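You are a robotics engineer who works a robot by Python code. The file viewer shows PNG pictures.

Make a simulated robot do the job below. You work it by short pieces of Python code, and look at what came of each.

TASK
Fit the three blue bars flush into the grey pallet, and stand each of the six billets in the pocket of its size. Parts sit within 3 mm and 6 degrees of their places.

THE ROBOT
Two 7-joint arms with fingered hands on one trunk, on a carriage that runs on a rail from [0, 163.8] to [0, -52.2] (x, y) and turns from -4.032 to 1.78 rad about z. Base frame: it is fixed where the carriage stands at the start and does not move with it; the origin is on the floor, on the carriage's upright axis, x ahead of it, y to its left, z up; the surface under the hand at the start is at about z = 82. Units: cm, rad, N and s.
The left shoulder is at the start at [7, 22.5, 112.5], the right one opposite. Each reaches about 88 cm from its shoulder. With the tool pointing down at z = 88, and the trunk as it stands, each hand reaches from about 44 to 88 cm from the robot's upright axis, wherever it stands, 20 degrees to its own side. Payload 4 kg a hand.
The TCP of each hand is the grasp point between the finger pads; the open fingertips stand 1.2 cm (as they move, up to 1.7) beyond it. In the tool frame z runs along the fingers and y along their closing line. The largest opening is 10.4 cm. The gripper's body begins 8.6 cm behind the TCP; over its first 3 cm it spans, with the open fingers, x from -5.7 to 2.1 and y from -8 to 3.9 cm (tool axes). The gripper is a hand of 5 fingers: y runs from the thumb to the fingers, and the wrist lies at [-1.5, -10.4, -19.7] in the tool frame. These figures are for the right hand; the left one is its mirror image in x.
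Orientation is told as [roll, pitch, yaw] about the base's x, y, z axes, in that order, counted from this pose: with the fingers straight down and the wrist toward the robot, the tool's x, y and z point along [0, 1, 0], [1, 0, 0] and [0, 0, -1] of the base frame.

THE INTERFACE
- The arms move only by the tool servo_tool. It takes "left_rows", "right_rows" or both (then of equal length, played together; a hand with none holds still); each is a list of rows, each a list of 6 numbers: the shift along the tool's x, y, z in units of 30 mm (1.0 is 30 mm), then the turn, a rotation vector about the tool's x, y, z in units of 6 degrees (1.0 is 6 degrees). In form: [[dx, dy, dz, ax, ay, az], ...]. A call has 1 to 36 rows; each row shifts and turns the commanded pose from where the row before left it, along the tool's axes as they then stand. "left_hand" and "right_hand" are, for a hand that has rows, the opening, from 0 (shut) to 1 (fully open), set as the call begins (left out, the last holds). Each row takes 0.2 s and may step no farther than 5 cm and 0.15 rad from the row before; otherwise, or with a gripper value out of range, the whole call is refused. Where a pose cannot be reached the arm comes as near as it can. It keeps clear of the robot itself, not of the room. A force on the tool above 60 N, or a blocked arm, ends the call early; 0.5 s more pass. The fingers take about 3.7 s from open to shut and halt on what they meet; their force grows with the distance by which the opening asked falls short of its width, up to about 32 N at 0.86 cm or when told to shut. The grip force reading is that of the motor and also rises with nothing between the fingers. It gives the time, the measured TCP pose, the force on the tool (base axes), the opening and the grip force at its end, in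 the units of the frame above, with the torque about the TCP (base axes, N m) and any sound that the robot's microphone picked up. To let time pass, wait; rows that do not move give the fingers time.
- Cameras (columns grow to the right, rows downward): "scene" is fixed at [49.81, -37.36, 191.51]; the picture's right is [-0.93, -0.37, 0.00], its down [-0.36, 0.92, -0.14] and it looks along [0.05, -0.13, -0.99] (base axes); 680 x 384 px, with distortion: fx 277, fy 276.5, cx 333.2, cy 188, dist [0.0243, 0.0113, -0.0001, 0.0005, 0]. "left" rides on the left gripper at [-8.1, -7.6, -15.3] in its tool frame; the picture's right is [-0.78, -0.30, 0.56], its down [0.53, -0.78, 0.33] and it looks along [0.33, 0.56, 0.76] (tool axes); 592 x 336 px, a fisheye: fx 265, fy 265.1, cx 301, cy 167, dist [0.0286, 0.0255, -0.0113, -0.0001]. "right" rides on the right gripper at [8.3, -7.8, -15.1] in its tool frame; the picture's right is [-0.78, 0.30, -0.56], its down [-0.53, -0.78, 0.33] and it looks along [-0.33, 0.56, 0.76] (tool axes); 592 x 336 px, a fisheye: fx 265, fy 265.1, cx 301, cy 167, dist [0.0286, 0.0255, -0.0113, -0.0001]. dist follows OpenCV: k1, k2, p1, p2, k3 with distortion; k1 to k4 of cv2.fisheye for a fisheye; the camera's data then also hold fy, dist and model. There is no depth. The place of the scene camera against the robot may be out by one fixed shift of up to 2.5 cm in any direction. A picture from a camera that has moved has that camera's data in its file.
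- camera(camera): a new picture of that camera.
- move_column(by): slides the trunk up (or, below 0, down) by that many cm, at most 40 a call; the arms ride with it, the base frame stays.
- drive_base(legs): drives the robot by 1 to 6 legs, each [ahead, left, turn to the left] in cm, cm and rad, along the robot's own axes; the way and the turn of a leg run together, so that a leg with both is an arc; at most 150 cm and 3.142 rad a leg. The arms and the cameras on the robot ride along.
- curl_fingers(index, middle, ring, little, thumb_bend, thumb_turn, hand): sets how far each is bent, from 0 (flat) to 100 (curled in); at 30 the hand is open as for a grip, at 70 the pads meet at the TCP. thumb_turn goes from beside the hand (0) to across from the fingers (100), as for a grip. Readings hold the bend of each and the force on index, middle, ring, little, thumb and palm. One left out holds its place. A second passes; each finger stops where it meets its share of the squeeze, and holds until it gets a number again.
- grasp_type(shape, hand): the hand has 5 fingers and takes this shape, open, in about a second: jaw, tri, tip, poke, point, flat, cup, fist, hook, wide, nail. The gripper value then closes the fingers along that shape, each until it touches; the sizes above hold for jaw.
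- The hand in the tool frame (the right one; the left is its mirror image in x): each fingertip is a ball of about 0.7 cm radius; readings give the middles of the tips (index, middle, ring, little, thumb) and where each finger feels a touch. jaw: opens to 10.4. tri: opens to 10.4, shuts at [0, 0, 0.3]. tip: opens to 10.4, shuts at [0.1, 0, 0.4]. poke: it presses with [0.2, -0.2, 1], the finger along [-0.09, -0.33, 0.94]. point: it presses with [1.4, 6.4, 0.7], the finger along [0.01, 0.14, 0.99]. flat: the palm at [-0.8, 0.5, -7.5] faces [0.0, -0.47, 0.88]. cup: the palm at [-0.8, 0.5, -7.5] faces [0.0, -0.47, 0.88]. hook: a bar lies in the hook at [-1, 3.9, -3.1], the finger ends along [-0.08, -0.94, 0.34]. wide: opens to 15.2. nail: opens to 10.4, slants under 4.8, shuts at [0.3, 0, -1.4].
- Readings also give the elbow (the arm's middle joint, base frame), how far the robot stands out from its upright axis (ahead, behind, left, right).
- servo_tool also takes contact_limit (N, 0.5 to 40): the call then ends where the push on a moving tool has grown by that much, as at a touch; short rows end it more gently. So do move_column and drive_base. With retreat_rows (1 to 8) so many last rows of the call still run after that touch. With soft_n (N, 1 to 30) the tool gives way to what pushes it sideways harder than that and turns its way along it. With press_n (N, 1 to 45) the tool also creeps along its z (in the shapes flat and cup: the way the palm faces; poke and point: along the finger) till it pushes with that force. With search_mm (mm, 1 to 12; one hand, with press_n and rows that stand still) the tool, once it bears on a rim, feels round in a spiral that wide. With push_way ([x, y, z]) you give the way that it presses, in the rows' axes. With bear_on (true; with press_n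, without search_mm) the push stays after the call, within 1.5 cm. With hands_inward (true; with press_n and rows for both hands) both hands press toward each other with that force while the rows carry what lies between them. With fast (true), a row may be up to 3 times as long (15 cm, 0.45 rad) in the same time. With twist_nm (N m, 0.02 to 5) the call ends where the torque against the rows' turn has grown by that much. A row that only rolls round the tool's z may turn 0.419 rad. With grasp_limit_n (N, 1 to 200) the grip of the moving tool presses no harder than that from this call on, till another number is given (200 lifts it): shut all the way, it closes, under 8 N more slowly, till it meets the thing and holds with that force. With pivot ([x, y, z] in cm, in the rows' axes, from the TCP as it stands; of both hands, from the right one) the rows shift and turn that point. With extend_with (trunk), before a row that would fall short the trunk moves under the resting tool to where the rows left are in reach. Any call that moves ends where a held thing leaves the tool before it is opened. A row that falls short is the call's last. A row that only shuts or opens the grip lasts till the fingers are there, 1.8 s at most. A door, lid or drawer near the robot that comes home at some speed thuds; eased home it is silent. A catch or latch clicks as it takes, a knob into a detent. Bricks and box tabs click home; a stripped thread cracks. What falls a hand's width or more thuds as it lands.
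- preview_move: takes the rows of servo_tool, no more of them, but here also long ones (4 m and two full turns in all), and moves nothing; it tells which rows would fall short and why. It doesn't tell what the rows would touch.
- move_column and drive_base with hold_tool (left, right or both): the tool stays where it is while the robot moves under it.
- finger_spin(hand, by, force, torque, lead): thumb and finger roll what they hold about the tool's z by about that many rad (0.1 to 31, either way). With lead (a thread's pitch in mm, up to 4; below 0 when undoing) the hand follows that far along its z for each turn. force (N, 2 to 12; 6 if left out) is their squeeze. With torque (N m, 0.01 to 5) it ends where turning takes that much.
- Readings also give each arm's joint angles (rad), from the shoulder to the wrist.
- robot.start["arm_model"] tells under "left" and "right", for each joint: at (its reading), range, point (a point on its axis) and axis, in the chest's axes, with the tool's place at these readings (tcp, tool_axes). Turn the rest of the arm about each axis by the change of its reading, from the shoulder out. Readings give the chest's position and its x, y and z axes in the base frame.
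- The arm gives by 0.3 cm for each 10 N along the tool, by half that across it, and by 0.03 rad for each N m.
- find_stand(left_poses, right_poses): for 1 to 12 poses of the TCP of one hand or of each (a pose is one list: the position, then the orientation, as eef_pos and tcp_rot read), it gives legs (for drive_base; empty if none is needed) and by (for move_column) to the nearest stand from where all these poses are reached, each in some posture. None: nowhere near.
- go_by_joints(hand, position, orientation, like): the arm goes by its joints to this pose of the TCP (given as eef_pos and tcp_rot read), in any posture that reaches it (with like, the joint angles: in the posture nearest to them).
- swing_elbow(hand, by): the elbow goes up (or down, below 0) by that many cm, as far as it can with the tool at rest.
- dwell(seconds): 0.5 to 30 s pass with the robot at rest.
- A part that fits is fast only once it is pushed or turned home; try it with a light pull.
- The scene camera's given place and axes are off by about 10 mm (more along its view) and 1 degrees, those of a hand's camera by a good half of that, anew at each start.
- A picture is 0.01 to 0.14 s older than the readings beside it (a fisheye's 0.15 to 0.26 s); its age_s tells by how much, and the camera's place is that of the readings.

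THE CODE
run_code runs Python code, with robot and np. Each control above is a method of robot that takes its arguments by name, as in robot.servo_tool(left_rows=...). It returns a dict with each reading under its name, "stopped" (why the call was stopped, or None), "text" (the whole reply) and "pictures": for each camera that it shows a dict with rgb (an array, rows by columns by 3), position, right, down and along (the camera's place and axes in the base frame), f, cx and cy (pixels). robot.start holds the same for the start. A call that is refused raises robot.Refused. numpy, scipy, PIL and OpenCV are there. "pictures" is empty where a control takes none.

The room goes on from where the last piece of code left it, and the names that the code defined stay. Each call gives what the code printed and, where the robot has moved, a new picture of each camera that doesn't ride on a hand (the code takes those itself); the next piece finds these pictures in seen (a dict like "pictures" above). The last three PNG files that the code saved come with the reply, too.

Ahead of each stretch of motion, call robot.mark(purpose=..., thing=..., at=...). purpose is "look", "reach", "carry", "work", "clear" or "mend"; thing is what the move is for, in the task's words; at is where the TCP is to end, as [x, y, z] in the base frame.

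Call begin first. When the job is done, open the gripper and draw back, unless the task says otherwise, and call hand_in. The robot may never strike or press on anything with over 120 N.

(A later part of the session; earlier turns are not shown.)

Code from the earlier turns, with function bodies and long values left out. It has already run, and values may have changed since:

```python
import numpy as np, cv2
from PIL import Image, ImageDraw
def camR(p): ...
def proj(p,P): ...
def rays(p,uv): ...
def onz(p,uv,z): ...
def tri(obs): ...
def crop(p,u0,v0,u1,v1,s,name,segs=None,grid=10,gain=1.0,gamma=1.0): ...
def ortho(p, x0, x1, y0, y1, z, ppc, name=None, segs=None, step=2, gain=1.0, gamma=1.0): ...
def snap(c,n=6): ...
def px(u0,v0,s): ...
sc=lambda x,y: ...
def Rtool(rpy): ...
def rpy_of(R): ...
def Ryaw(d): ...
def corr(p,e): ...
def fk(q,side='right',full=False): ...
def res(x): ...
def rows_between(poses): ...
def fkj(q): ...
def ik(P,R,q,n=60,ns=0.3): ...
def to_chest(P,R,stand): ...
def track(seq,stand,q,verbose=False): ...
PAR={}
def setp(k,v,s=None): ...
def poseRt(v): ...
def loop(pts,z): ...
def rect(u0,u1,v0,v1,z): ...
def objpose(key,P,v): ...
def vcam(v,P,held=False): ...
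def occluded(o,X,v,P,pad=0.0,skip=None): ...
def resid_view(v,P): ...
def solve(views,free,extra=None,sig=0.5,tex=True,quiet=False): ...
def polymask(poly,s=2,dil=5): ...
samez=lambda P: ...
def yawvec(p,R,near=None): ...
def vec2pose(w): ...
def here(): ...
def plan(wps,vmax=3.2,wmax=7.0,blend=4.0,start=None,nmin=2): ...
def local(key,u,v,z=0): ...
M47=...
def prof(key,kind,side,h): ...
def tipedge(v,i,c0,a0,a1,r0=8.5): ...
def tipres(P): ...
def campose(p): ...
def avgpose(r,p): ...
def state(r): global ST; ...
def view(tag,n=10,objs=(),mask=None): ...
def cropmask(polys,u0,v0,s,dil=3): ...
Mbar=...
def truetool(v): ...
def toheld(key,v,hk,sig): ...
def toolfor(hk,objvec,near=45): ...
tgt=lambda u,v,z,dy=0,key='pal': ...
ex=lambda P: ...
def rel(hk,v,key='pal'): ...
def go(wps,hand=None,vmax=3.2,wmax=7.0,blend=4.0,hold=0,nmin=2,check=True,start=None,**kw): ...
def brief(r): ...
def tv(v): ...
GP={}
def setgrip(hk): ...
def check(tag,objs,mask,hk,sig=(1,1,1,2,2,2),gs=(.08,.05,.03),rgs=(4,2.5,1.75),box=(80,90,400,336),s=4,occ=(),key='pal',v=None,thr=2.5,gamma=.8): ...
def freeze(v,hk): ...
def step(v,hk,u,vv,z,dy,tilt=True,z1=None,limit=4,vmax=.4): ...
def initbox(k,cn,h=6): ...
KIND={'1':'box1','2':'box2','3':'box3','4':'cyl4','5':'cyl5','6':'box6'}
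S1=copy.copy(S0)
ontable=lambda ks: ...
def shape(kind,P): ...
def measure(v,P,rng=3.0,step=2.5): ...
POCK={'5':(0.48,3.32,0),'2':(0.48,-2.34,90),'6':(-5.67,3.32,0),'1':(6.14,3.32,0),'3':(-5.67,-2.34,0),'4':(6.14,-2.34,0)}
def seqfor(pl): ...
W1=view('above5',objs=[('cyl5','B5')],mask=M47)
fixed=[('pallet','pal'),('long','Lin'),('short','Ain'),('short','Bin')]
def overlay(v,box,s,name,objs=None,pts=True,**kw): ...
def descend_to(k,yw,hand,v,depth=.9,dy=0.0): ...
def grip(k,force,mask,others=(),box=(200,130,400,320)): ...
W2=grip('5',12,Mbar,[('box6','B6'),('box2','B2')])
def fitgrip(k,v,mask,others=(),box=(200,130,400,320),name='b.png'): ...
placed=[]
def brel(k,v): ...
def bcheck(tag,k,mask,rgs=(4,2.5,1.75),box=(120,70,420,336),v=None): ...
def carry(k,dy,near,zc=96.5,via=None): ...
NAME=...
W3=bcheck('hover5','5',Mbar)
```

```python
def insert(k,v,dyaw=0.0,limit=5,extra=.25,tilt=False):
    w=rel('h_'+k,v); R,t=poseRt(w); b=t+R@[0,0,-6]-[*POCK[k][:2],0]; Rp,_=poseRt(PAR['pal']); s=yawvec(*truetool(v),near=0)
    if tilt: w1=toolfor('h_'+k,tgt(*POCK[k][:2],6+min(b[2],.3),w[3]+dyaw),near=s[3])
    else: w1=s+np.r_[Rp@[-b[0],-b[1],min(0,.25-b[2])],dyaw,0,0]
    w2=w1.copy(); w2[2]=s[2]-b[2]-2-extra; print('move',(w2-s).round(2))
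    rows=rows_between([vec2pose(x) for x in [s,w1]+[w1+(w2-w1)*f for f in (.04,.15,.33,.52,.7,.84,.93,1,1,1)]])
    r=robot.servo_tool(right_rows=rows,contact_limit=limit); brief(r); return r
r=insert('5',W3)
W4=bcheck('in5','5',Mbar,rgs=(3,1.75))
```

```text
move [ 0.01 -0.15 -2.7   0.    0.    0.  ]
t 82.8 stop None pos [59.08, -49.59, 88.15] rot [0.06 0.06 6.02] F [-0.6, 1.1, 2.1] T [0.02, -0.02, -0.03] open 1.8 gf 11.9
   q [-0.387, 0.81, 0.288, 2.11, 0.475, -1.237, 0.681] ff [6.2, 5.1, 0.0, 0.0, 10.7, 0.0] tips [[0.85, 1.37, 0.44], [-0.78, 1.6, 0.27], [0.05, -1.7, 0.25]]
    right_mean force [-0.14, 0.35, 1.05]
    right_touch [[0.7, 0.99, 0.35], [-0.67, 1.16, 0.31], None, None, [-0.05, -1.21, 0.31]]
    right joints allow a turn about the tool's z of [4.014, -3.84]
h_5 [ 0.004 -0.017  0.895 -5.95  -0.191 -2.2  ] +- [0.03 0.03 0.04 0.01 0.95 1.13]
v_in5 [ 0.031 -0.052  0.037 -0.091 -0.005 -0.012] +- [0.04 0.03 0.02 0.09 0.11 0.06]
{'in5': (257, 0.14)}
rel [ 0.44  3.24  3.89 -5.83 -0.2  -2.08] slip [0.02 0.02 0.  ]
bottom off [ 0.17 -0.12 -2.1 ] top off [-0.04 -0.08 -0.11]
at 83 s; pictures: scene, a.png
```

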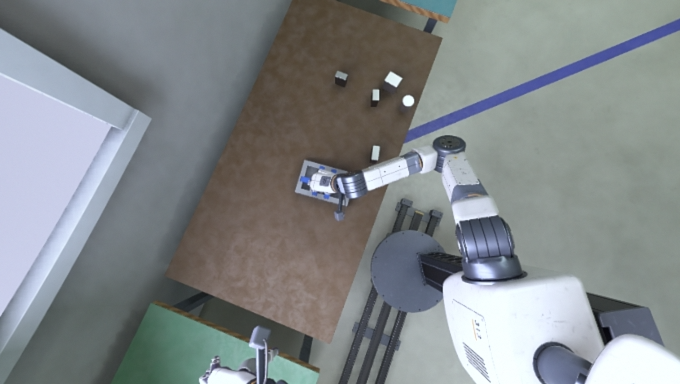

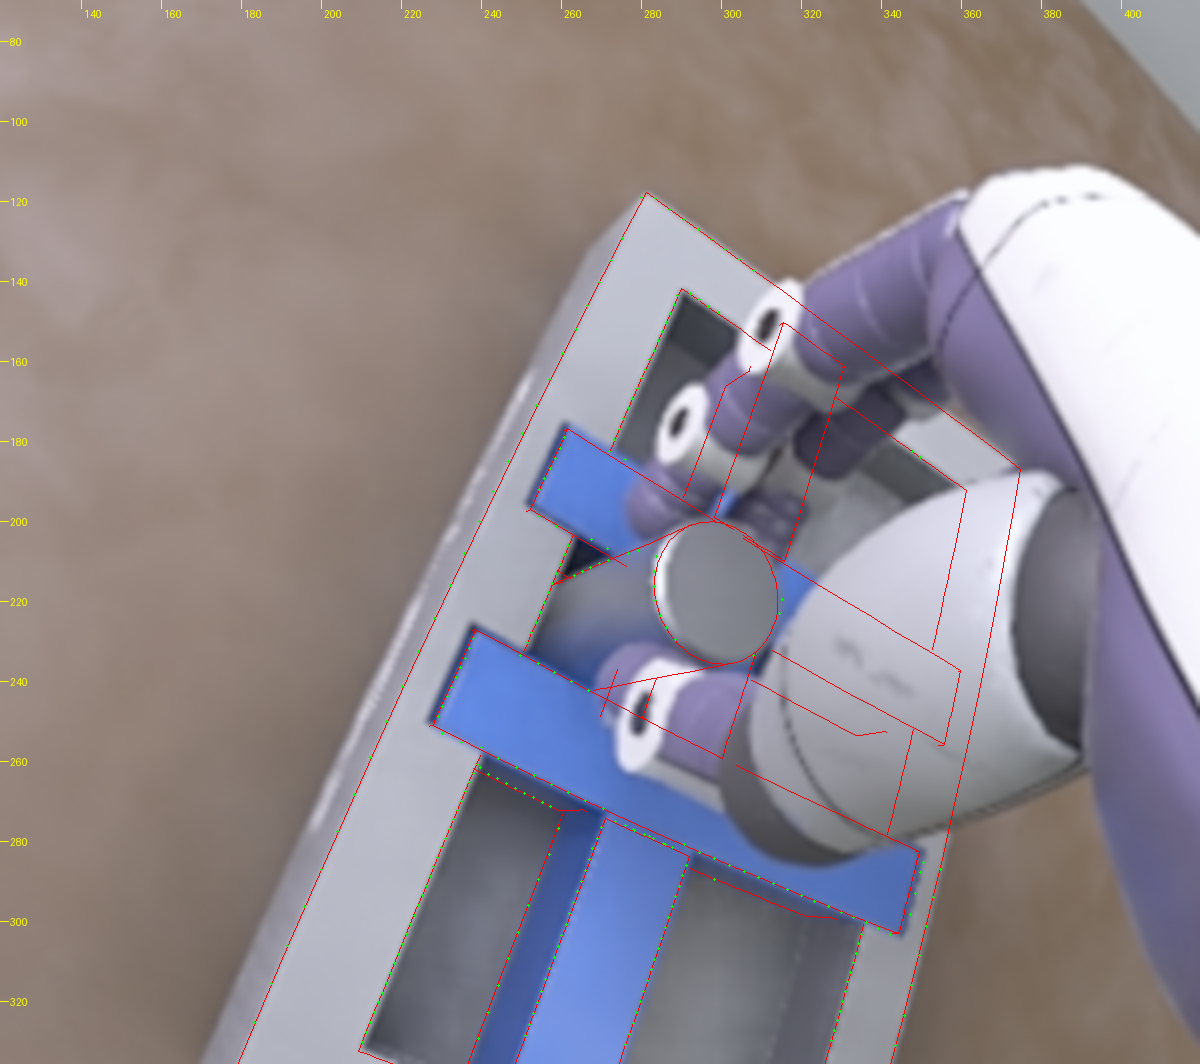

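```python
def release(k,v,opening,z=92.0,shift=0.0):
    w=rel('h_'+k,v); setp('P'+k,np.r_[local('pal',w[0],w[1],3.95),PAR['pal'][3]+w[3]],[.15,.15,.1,.01 if k in '45' else 2]); placed.append(k)
    h=yawvec(*state(ST),near=0); h2=h+np.r_[state(ST)[1]@[0,shift,0],0,0,0]; up=np.r_[h2[:2],z,h[3],0,0]
    robot.mark(purpose='clear',thing=NAME[k],at=[float(x) for x in up[:3]])
    rows,_=plan([up],vmax=2.5,start=h2)
    r=robot.servo_tool(right_rows=[[0]*6]*2+[[0,shift/3,0,0,0,0]]+rows,right_hand=opening); brief(r)
def reach(k,yw,z,hand,zc=93.5,blend=3):
    b=PAR['B'+k]; robot.mark(purpose='reach',thing=NAME[k],at=[float(b[0]),float(b[1]),87.2])
    return go([(b[0],b[1],zc,yw),(b[0],b[1],z,yw)],start=yawvec(*state(ST),near=0),hand=hand,blend=blend,hold=2)
release('5',W4,.40)
r=reach('6',PAR['B6'][3]-90,87.2,None)
W5=view('at6',objs=[('box6','B6')]+fixed,mask=M47); W5.update(sides=True,abs=True,thr=1.5)
for rg in (3,1.75): measure(W5,PAR,rg); solve([W5],['v_at6'],quiet=rg>2)
toheld('B6',W5,'h_6',1); overlay(W5,(0,0,592,336),2,'a.png',objs=W5['objs']+[('cyl5','P5')])
```

```text
t 85.7 stop None pos [58.97, -49.74, 91.86] rot [0.06 0.06 6.02] F [-0.3, -0.7, -0.3] T [0.04, 0.01, -0.02] open 4.19 gf 0.1
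   q [-0.375, 0.853, 0.354, 2.171, 0.548, -1.33, 0.686] ff [0.0, 0.0, 0.0, 0.1, 0.0, 0.0] tips [[0.91, 2.68, 0.4], [-0.87, 2.81, 0.44], [0.08, -2.92, 0.27]]
    right joints allow a turn about the tool's z of [0.873, -3.84]
t 88.7 stop None pos [45.33, -69.9, 87.29] rot [ 0.06 -0.17 12.09] F [0.0, -0.3, -0.1] T [0.03, -0.02, -0.03] open 4.19 gf 0.1
   q [-0.803, 0.271, 1.075, 2.103, 1.031, -1.141, -0.342] ff [0.1, 0.0, 0.0, 0.1, 0.0, 0.0] tips [[0.91, 2.68, 0.4], [-0.87, 2.81, 0.44], [0.08, -2.92, 0.27]]
    right_mean force [-0.14, -0.44, 0.1]
    right joints allow a turn about the tool's z of [5.061, -3.316]
   rows 14 err [-0.04  0.17  0.02 -0.26  0.08 -0.2 ]
v_at6 [-0.022  0.024  0.067 -0.003 -0.01  -0.019] +- [0.02 0.02 0.02 0.04 0.04 0.03]
{'at6': (400, 0.23)}
h_6 [-0.   -0.16  0.93 90.24  0.19  0.07]
at 89 s; pictures: scene, a.png
```

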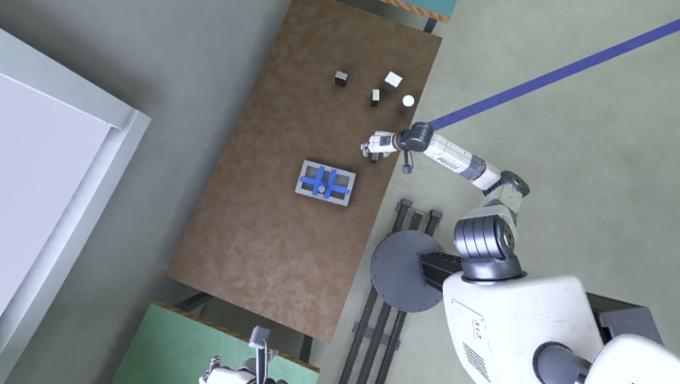

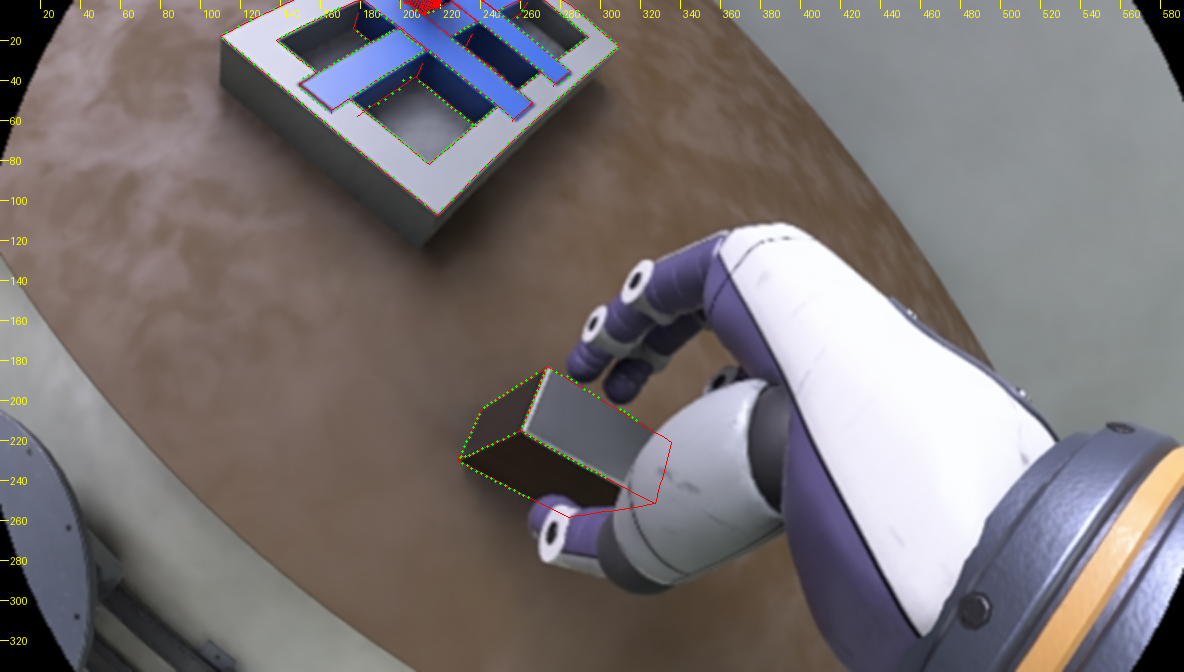

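```python
W6=grip('6',28,Mbar,[('pallet','pal')])
assert ST['right_grasp_force']>20 and abs(PAR['h_6'][3]-90)<4
r=carry('6',180,96,zc=93.8)
W7=bcheck('hover6','6',Mbar)
```

```text
t 90.4 stop None pos [45.32, -69.86, 87.28] rot [ 0.06 -0.17 12.09] F [0.7, -0.2, 0.0] T [0.0, -0.05, 0.03] open 1.74 gf 27.9
   q [-0.801, 0.269, 1.073, 2.105, 1.031, -1.141, -0.342] ff [14.7, 12.6, 0.0, 0.0, 26.8, 0.0] tips [[0.74, 1.59, 0.41], [-0.98, 1.69, 0.3], [0.02, -1.78, 0.31]]
    right_mean force [0.71, 0.09, 0.25]
    right_touch [[0.78, 1.15, 0.42], [-1.04, 1.17, 0.29], None, None, [-0.02, -1.29, 0.3]]
    right joints allow a turn about the tool's z of [5.061, -3.316]
G6 [ 45.262 -70.027  88.079 102.832   0.008   0.023] +- [0.02 0.02 0.02 0.28 0.09 0.09]
box6 [5.42  2.407 5.941] +- [0.02 0.02 0.05]
v_grip6 [ 0.06   0.055 -0.004 -0.029  0.052  0.024] +- [0.02 0.02 0.03 0.05 0.05 0.05]
{'grip6': (224, 0.05)}
h_6 [-0.04 -0.15  0.84 90.8   0.22  0.07]
[ 52.89178586 -50.16022034  90.77889864  95.0196399    0.07311197  -0.22363563]
t 94.6 stop None pos [52.96, -50.25, 90.49] rot [ 0.    0.17 95.28] F [-1.2, 0.0, -5.8] T [0.0, 0.0, -0.02] open 1.52 gf 28.5
   q [-0.476, 1.007, 0.464, 1.871, 1.655, -1.349, -1.141] ff [14.0, 12.4, 0.1, 0.0, 26.2, 0.0] tips [[0.79, 1.65, 0.56], [-0.97, 1.6, 0.39], [-0.16, -1.81, 0.35]]
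    right_mean force [0.01, -0.06, -6.38]
    right_touch [[0.85, 1.17, 0.43], [-0.99, 1.18, 0.43], None, None, [-0.08, -1.21, 0.2]]
    right joints allow a turn about the tool's z of [3.142, -2.443]
   rows 19 err [ 0.11 -0.07 -0.22  0.23 -0.1   0.25]
h_6 [-0.002 -0.265  0.859 89.908  1.288 -0.894] +- [0.02 0.01 0.04 0.28 0.16 0.19]
v_hover6 [ 0.043 -0.08  -0.046  0.066 -0.149  0.088] +- [0.04 0.04 0.03 0.11 0.09 0.07]
{'hover6': (343, 0.15)}
rel [ -5.52   3.33   6.36 179.36   1.31  -1.05] slip [ 0.02 -0.1   0.02]
bottom off [ 0.04 -0.13  0.36] top off [0.15 0.01 2.36]
at 95 s; pictures: scene, b.png, a.png
```

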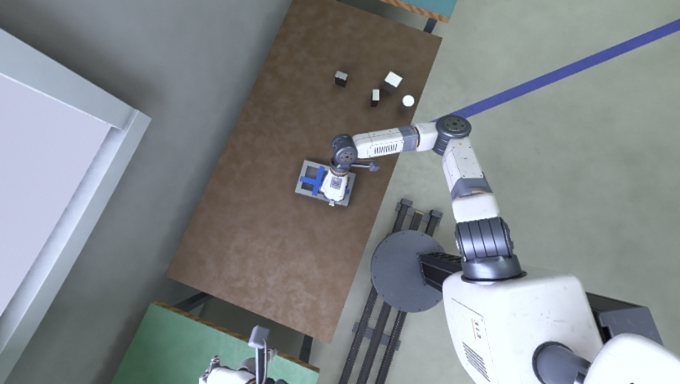

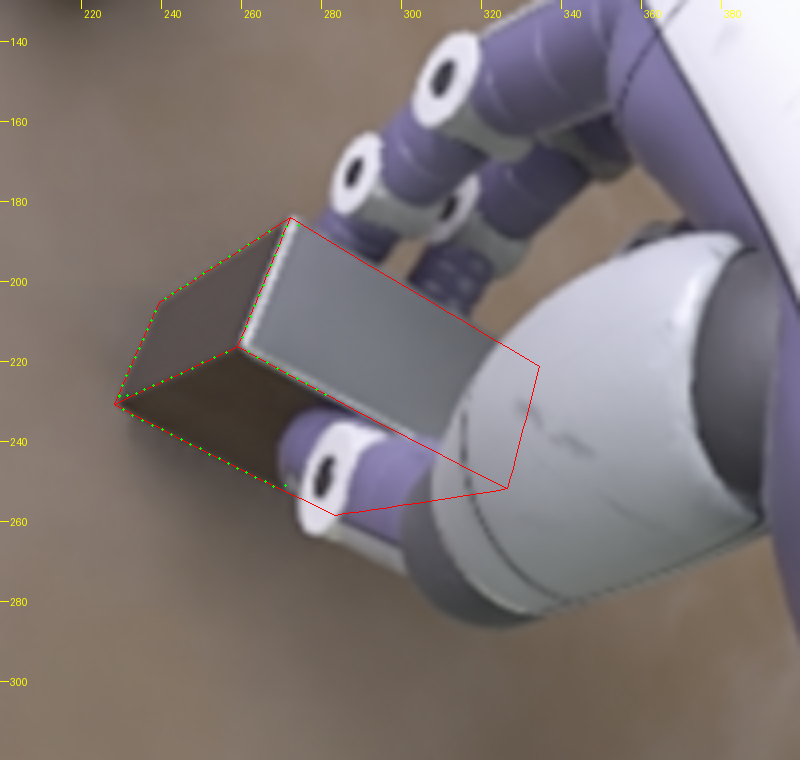

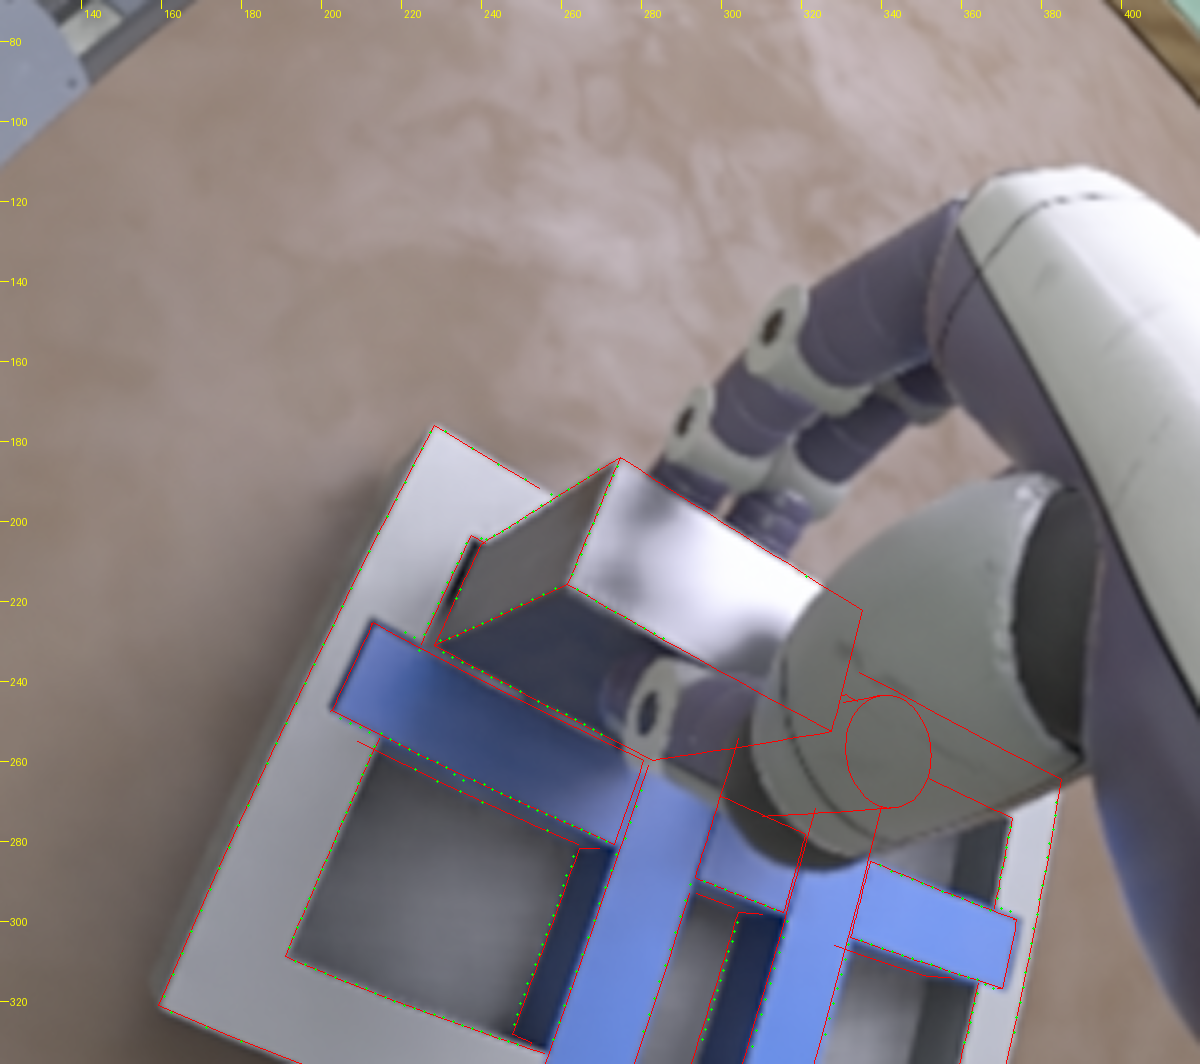

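```python
PAR['h_6']=(2*PAR['h_6']+np.array([-0.04,-0.15,0.84,90.8,0.22,0.07]))/3; brel('6',W7)
r=insert('6',W7,dyaw=0.5,limit=8,extra=.35)
W8=bcheck('in6','6',Mbar,rgs=(3,1.75))
```

```text
bottom off [ 0.03 -0.1   0.36] top off [ 0.11 -0.    2.36]
move [-0.04  0.1  -2.71  0.5   0.    0.  ]
t 97.2 stop stopped in row 10 (right hand): the force on the tool changed by as much as was asked; the commanded pose now lies on the row's line, as far along as the tool got pos [52.86, -50.18, 88.26] rot [ 0.06 -0.11 95.74] F [-0.8, 0.4, -4.7] T [0.03, 0.05, -0.01] open 1.6 gf 28.3
   q [-0.454, 0.988, 0.4, 1.833, 1.632, -1.319, -1.185] ff [14.1, 12.2, 0.1, 0.0, 26.5, 0.0] tips [[0.8, 1.63, 0.42], [-0.97, 1.6, 0.39], [-0.16, -1.81, 0.35]]
    right_touch [[0.76, 1.17, 0.4], [-0.95, 1.12, 0.46], None, None, [-0.15, -1.29, 0.23]]
    right joints allow a turn about the tool's z of [3.316, -2.443]
    stopped in row 10 (right hand) the force on the tool changed by as much as was asked; the commanded pose now lies on the row's line, as far along as the tool got
h_6 [-0.056 -0.296  0.856 90.059  1.794 -1.583] +- [0.03 0.02 0.04 0.46 1.01 0.71]
v_in6 [0.023 0.017 0.06  0.184 0.002 0.103] +- [0.03 0.04 0.03 0.1  0.09 0.06]
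{'in6': (305, 0.12)}
rel [ -5.53   3.39   3.95 179.96   1.49  -1.76] slip [-0.05 -0.12  0.02]
bottom off [-0.05 -0.08 -2.05] top off [ 0.14  0.07 -0.05]
at 97 s; pictures: scene, a.png
```

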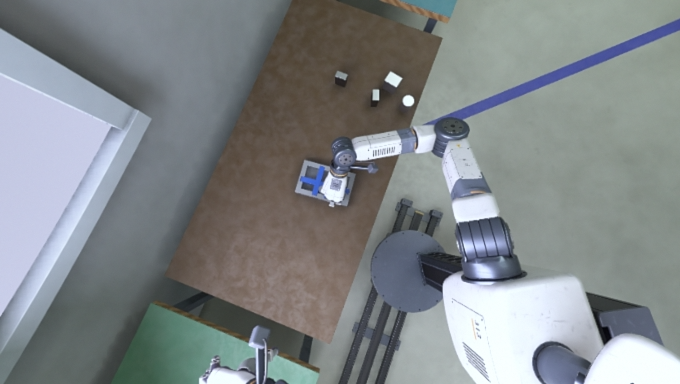

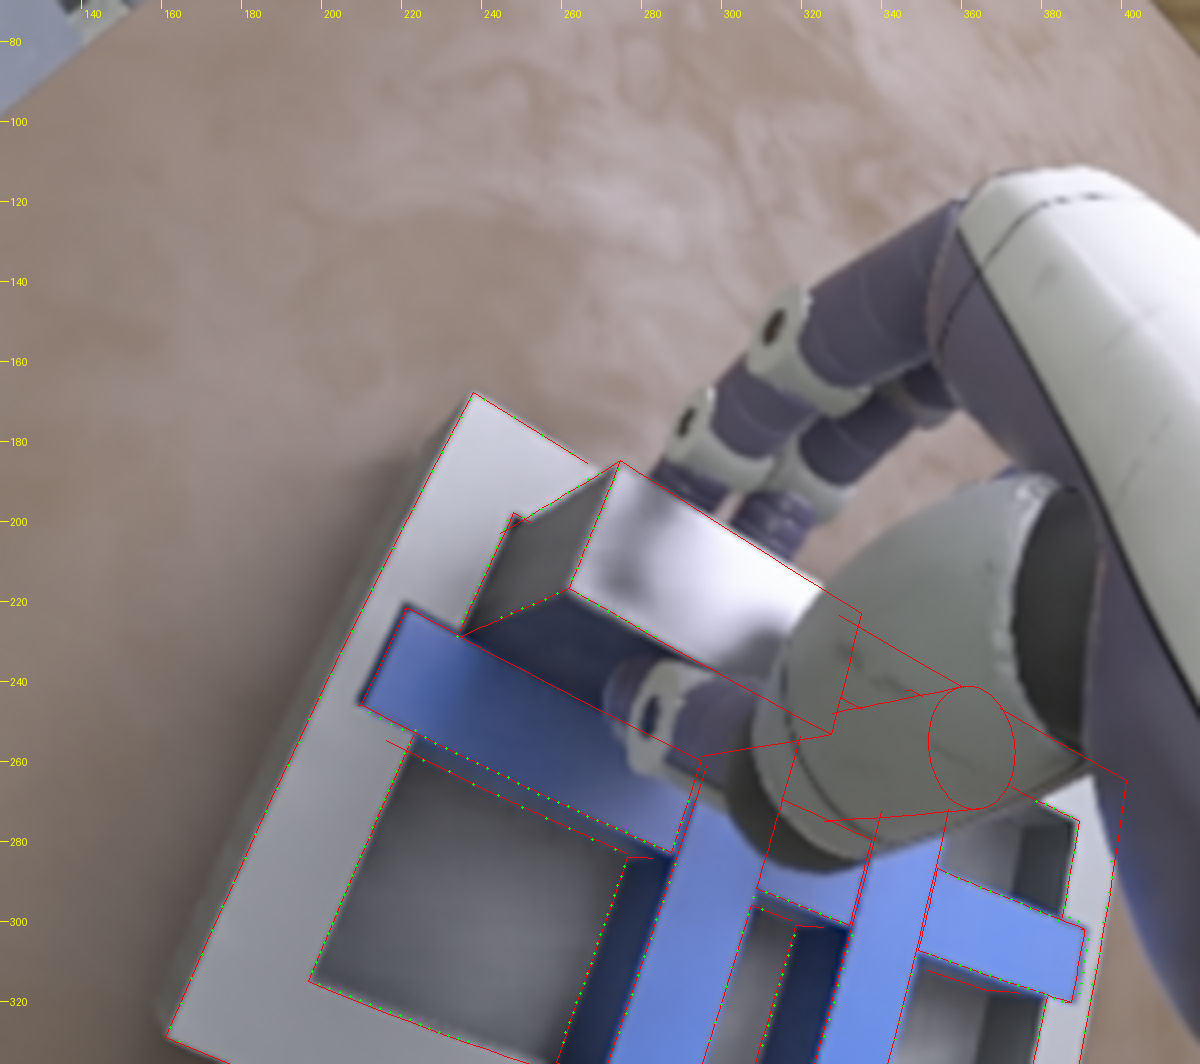

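```python
release('6',W8,.42)
PAR['B2'][:3]=[53.26,-91.8,88.08]
r=reach('2',PAR['B2'][3]-90,87.2,None,zc=94)
def atview(k,others,mask=M47):
    v=view('at'+k,objs=[(KIND[k],'B'+k)]+others,mask=mask); v.update(sides=True,abs=True,thr=1.5)
    setp('B'+k,PAR['B'+k],[.4,.4,.03,.01 if k in '45' else 3])
    for rg in (5,3,1.75): measure(v,PAR,rg); solve([v],['B'+k,'v_at'+k],quiet=rg>2)
    toheld('B'+k,v,'h_'+k,1); overlay(v,(0,0,592,336),2,'a.png',objs=v['objs']+[(KIND[j],'B'+j) for j in KIND if j not in placed]); return v
W9=atview('2',[])
```

```text
t 100.0 stop None pos [52.99, -50.1, 91.87] rot [ 0.   -0.06 95.74] F [0.3, -0.2, -0.5] T [0.03, 0.0, -0.04] open 4.4 gf 0.2
   q [-0.473, 1.018, 0.487, 1.885, 1.669, -1.374, -1.124] ff [0.0, 0.1, 0.1, 0.0, 0.1, 0.0] tips [[0.92, 2.93, 0.4], [-0.92, 2.84, 0.45], [0.05, -2.97, 0.29]]
    right joints allow a turn about the tool's z of [2.443, -2.443]
t 104.1 stop None pos [52.93, -91.59, 87.3] rot [ 0.11 -0.11 18.91] F [0.2, -0.2, -0.9] T [-0.01, 0.02, 0.03] open 4.4 gf 0.0
   q [-0.707, 0.771, 1.243, 1.115, 1.45, -1.23, -1.033] ff [0.1, 0.1, 0.0, 0.0, 0.0, 0.0] tips [[0.92, 2.93, 0.4], [-0.92, 2.84, 0.45], [0.05, -2.97, 0.29]]
    right_mean force [0.22, 0.27, 0.37]
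    right joints allow a turn about the tool's z of [3.491, -0.873]
   rows 20 err [-0.3   0.13  0.13 -0.11  0.08 -0.14]
B2 [ 53.337 -91.885  88.073 109.277] +- [0.06 0.06 0.03 0.29]
v_at2 [ 0.009 -0.007 -0.016 -0.002 -0.039  0.017] +- [0.05 0.05 0.05 0.07 0.07 0.07]
{'at2': (81, 0.1)}
h_2 [ 0.29 -0.33  0.73 90.38  0.12  0.12]
at 104 s; pictures: scene, a.png
```

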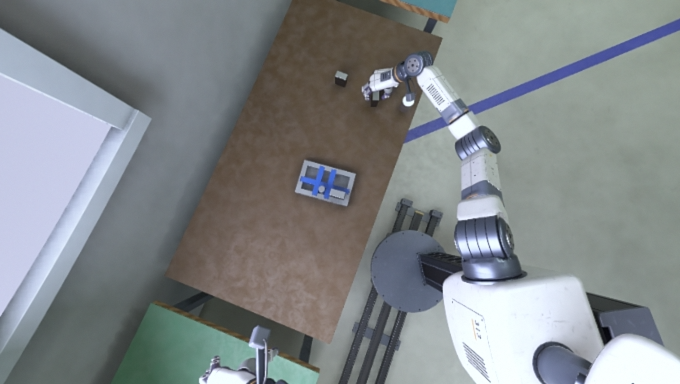

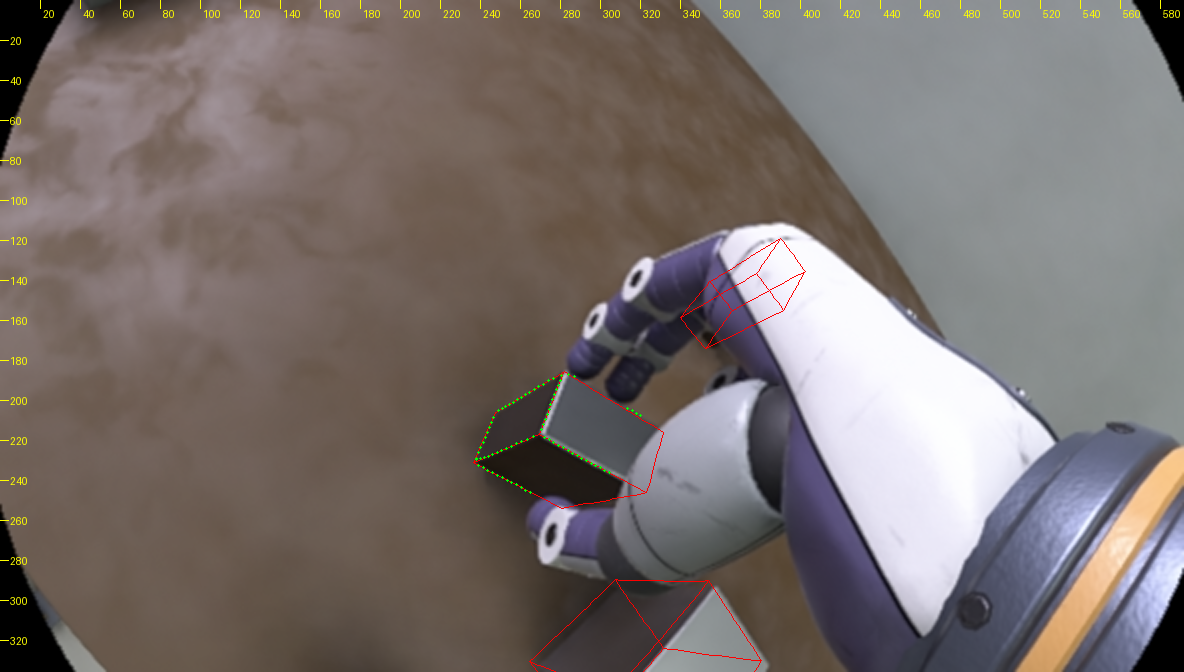

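```python
HG={}
def grip(k,force,mask,others=(),box=(200,130,400,320),depth=.9,dyaw=0):
    h=PAR['h_'+k]; r=robot.servo_tool(right_rows=[[h[1]/3,h[0]/3,(depth-h[2])/3,0,0,-dyaw/6]]+[[0]*6]*6,right_hand=0.0,grasp_limit_n=force); brief(r)
    if r['right_grasp_force']<force*.8: r=robot.servo_tool(right_rows=[[0]*6]*2); brief(r)
    v=fitgrip(k,view('grip'+k),mask,others,box); HG[k]=PAR['h_'+k].copy(); return v
W10=grip('2',26,Mbar)
assert ST['right_grasp_force']>20 and abs(PAR['h_2'][3]-90)<4
r=carry('2',90,6,zc=93.8)
W11=bcheck('hover2','2',Mbar)
```

```text
t 106.0 stop None pos [53.4, -92.0, 87.12] rot [ 0.17 -0.17 18.91] F [-0.1, 0.8, 0.0] T [-0.01, -0.01, 0.0] open 1.78 gf 26.1
   q [-0.695, 0.785, 1.236, 1.086, 1.452, -1.229, -1.047] ff [12.7, 11.9, 0.1, 0.0, 24.7, 0.0] tips [[0.8, 1.54, 0.44], [-0.97, 1.62, 0.38], [-0.02, -1.83, 0.26]]
    right_mean force [0.61, 0.21, 0.25]
    right_touch [[0.75, 1.1, 0.36], [-0.93, 1.22, 0.4], None, None, [0.01, -1.33, 0.33]]
    right joints allow a turn about the tool's z of [3.491, -0.698]
G2 [ 53.31  -91.969  88.073 108.201   0.005   0.027] +- [0.06 0.06 0.02 0.34 0.09 0.09]
box2 [4.42  2.414 5.94 ] +- [0.02 0.02 0.05]
v_grip2 [-0.001 -0.002  0.     0.007 -0.01   0.008] +- [0.05 0.05 0.05 0.07 0.07 0.07]
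{'grip2': (66, 0.06)}
h_2 [-0.06  0.04  0.95 89.26  0.14  0.21]
[ 59.80192846 -55.2198136   90.67340442   6.56332773   0.20939125  -0.14699392]
t 110.7 stop None pos [60.11, -55.32, 90.4] rot [ 0.06 -0.06  6.59] F [0.1, -0.2, -4.7] T [-0.02, -0.02, 0.03] open 1.65 gf 26.0
   q [-0.48, 0.784, 0.532, 2.082, 0.632, -1.23, 0.48] ff [12.9, 11.3, 0.1, 0.0, 24.2, 0.0] tips [[0.8, 1.54, 0.44], [-0.8, 1.69, 0.38], [0.1, -1.83, 0.32]]
    right_mean force [-0.54, -0.03, -5.1]
    right_touch [[0.75, 1.2, 0.38], [-0.77, 1.19, 0.44], None, None, [0.09, -1.32, 0.28]]
    right joints allow a turn about the tool's z of [4.014, -3.665]
   rows 20 err [ 0.25 -0.07 -0.15 -0.01 -0.21  0.11]
h_2 [-0.107  0.117  0.931 89.639 -0.201  1.625] +- [0.02 0.01 0.04 0.4  0.2  0.17]
v_hover2 [-0.108  0.027 -0.036 -0.245  0.475  0.014] +- [0.02 0.02 0.01 0.05 0.06 0.05]
{'hover2': (515, 0.14)}
rel [ 0.58 -2.42  6.35 90.05 -0.31  2.05] slip [-0.04  0.05 -0.02]
bottom off [ 0.13 -0.29  0.36] top off [ 0.1  -0.08  2.35]
at 111 s; pictures: scene, b.png, a.png
```

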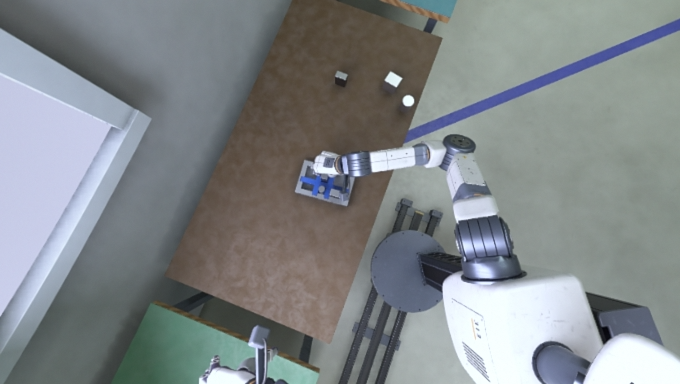

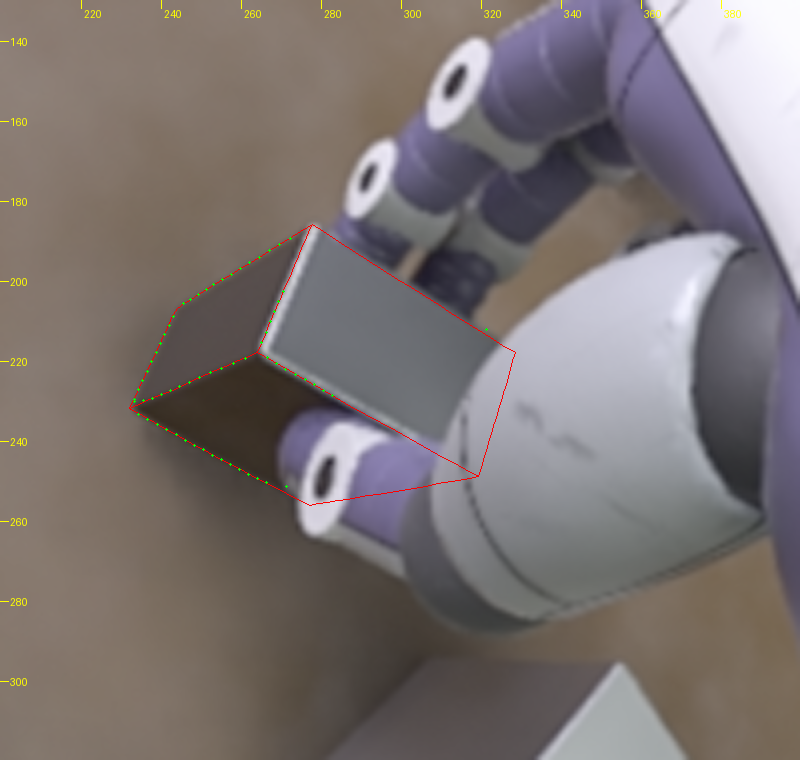

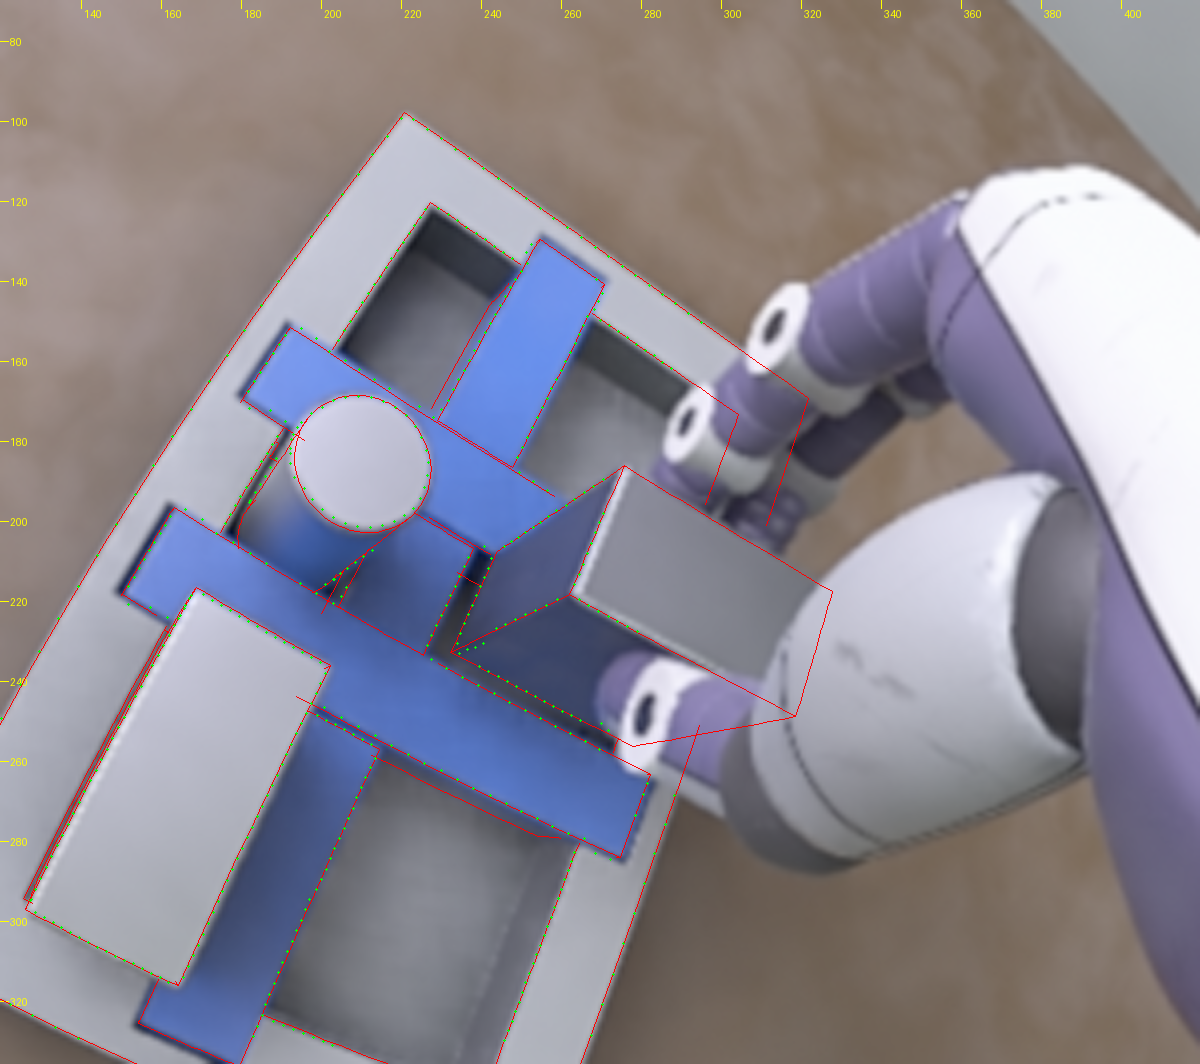

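```python
def bcheck(tag,k,mask,rgs=(4,2.5,1.75),box=(120,70,420,336),v=None):
    hk='h_'+k; objs=fixed+[(KIND[k],hk)]+[(KIND[j],'P'+j) for j in placed]
    if v is None: v=view(tag)
    v.update(objs=objs,mask=mask,sides=True,abs=True,thr=1.2)
    setp(hk,PAR[hk],(1,1,1,.01 if k in '45' else 2,2,2)); setp('v_'+tag,np.zeros(6),[.1]*3+[.1]*3); gs=np.array([.08,.05,.04])
    def ex(P):
        R,t=poseRt(P[hk]); return (R@GP[hk][0]+t-GP[hk][1])/gs
    for rg in rgs: measure(v,PAR,rg); solve([v],[hk,'v_'+tag]+['P'+j for j in placed],ex,quiet=rg>rgs[-1])
    print('rel',rel(hk,v).round(2),'slip',(ex(PAR)*gs).round(2)); brel(k,v); overlay(v,box,4,'a.png',gamma=.7)
    Rp,tp=poseRt(PAR['pal']); print({j:(Rp.T@(PAR['P'+j][:3]-tp)-[*POCK[j][:2],4]).round(2) for j in placed}); return v
W11=bcheck('hover2','2',Mbar,v=W11)
```

```text
h_2 [-0.109  0.118  0.931 89.612 -0.216  1.62 ] +- [0.02 0.01 0.04 0.37 0.19 0.17]
v_hover2 [ 0.011  0.128 -0.021 -0.033  0.181  0.14 ] +- [0.02 0.03 0.01 0.06 0.06 0.04]
P5 [ 59.128 -49.616  89.081  -0.008] +- [0.04 0.01 0.07 0.01]
P6 [ 53.143 -50.162  89.042 185.921] +- [0.01 0.01 0.04 0.14]
{'hover2': (549, 0.13)}
rel [ 0.57 -2.46  6.33 90.15 -0.37  1.69] slip [-0.04  0.05 -0.02]
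bottom off [ 0.13 -0.3   0.34] top off [ 0.09 -0.12  2.33]
{'5': array([-0.04, -0.05, -0.04]), '6': array([ 0.1 ,  0.02, -0.08])}
at 111 s; pictures: a.png
```

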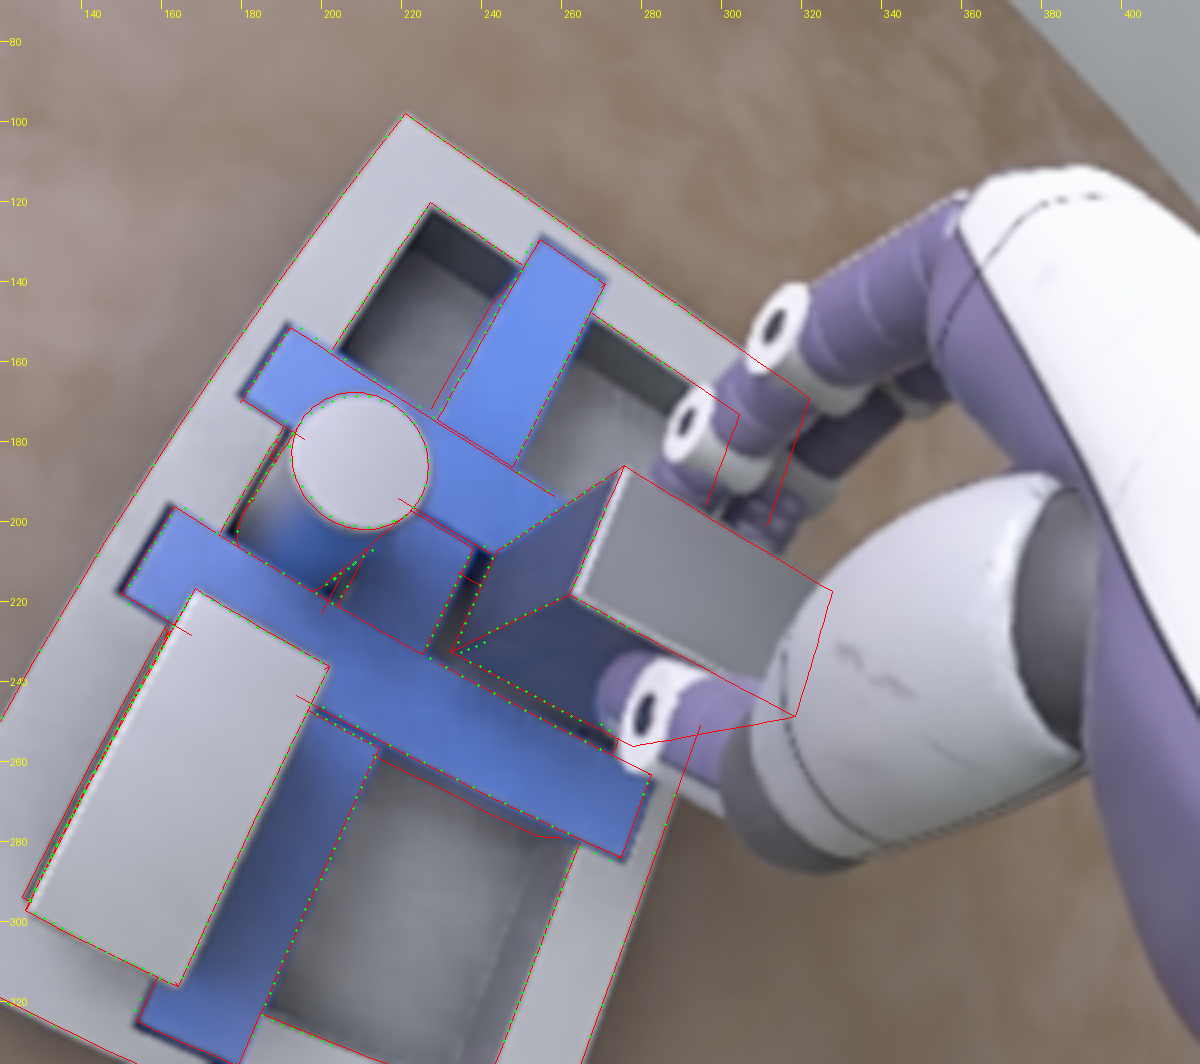

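```python
PAR['h_2']=(2*PAR['h_2']+HG['2'])/3; brel('2',W11)
r=insert('2',W11,dyaw=0,limit=7,extra=.3)
W12=bcheck('in2','2',Mbar,rgs=(3,1.75))
```

```text
bottom off [ 0.13 -0.28  0.34] top off [ 0.11 -0.15  2.34]
move [-0.16  0.26 -2.64  0.    0.    0.  ]
t 113.3 stop stopped in row 11 (right hand): the force on the tool changed by as much as was asked; the commanded pose now lies on the row's line, as far along as the tool got pos [59.82, -55.24, 88.18] rot [ 0.   -0.23  6.65] F [-0.2, -1.1, -4.5] T [-0.02, 0.0, 0.01] open 1.65 gf 26.0
   q [-0.478, 0.75, 0.487, 2.054, 0.583, -1.178, 0.476] ff [13.2, 11.5, 0.0, 0.1, 24.4, 0.0] tips [[0.8, 1.54, 0.44], [-0.8, 1.69, 0.38], [0.1, -1.83, 0.32]]
    right_mean force [1.92, -3.21, 2.14]
    right_touch [[0.77, 1.2, 0.37], [-0.83, 1.02, 0.41], None, None, [0.15, -1.35, 0.3]]
    right joints allow a turn about the tool's z of [4.014, -3.665]
    stopped in row 11 (right hand) the force on the tool changed by as much as was asked; the commanded pose now lies on the row's line, as far along as the tool got
h_2 [-0.102  0.121  0.934 88.971 -1.046  2.107] +- [0.03 0.02 0.04 0.59 1.17 0.73]
v_in2 [-0.055  0.015 -0.08   0.033 -0.042  0.142] +- [0.03 0.02 0.01 0.05 0.08 0.05]
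P5 [ 59.135 -49.598  89.087  -0.008] +- [0.04 0.01 0.07 0.01]
P6 [ 53.137 -50.179  89.046 185.806] +- [0.01 0.01 0.03 0.15]
{'in2': (525, 0.18)}
rel [ 0.42 -2.1   4.05 89.68 -1.36  2.02] slip [-0.01  0.04 -0.01]
bottom off [ 0.08  0.03 -1.94] top off [-0.06  0.24  0.05]
{'5': array([-0.03, -0.03, -0.04]), '6': array([ 0.1 , -0.  , -0.08])}
at 113 s; pictures: scene, a.png
```

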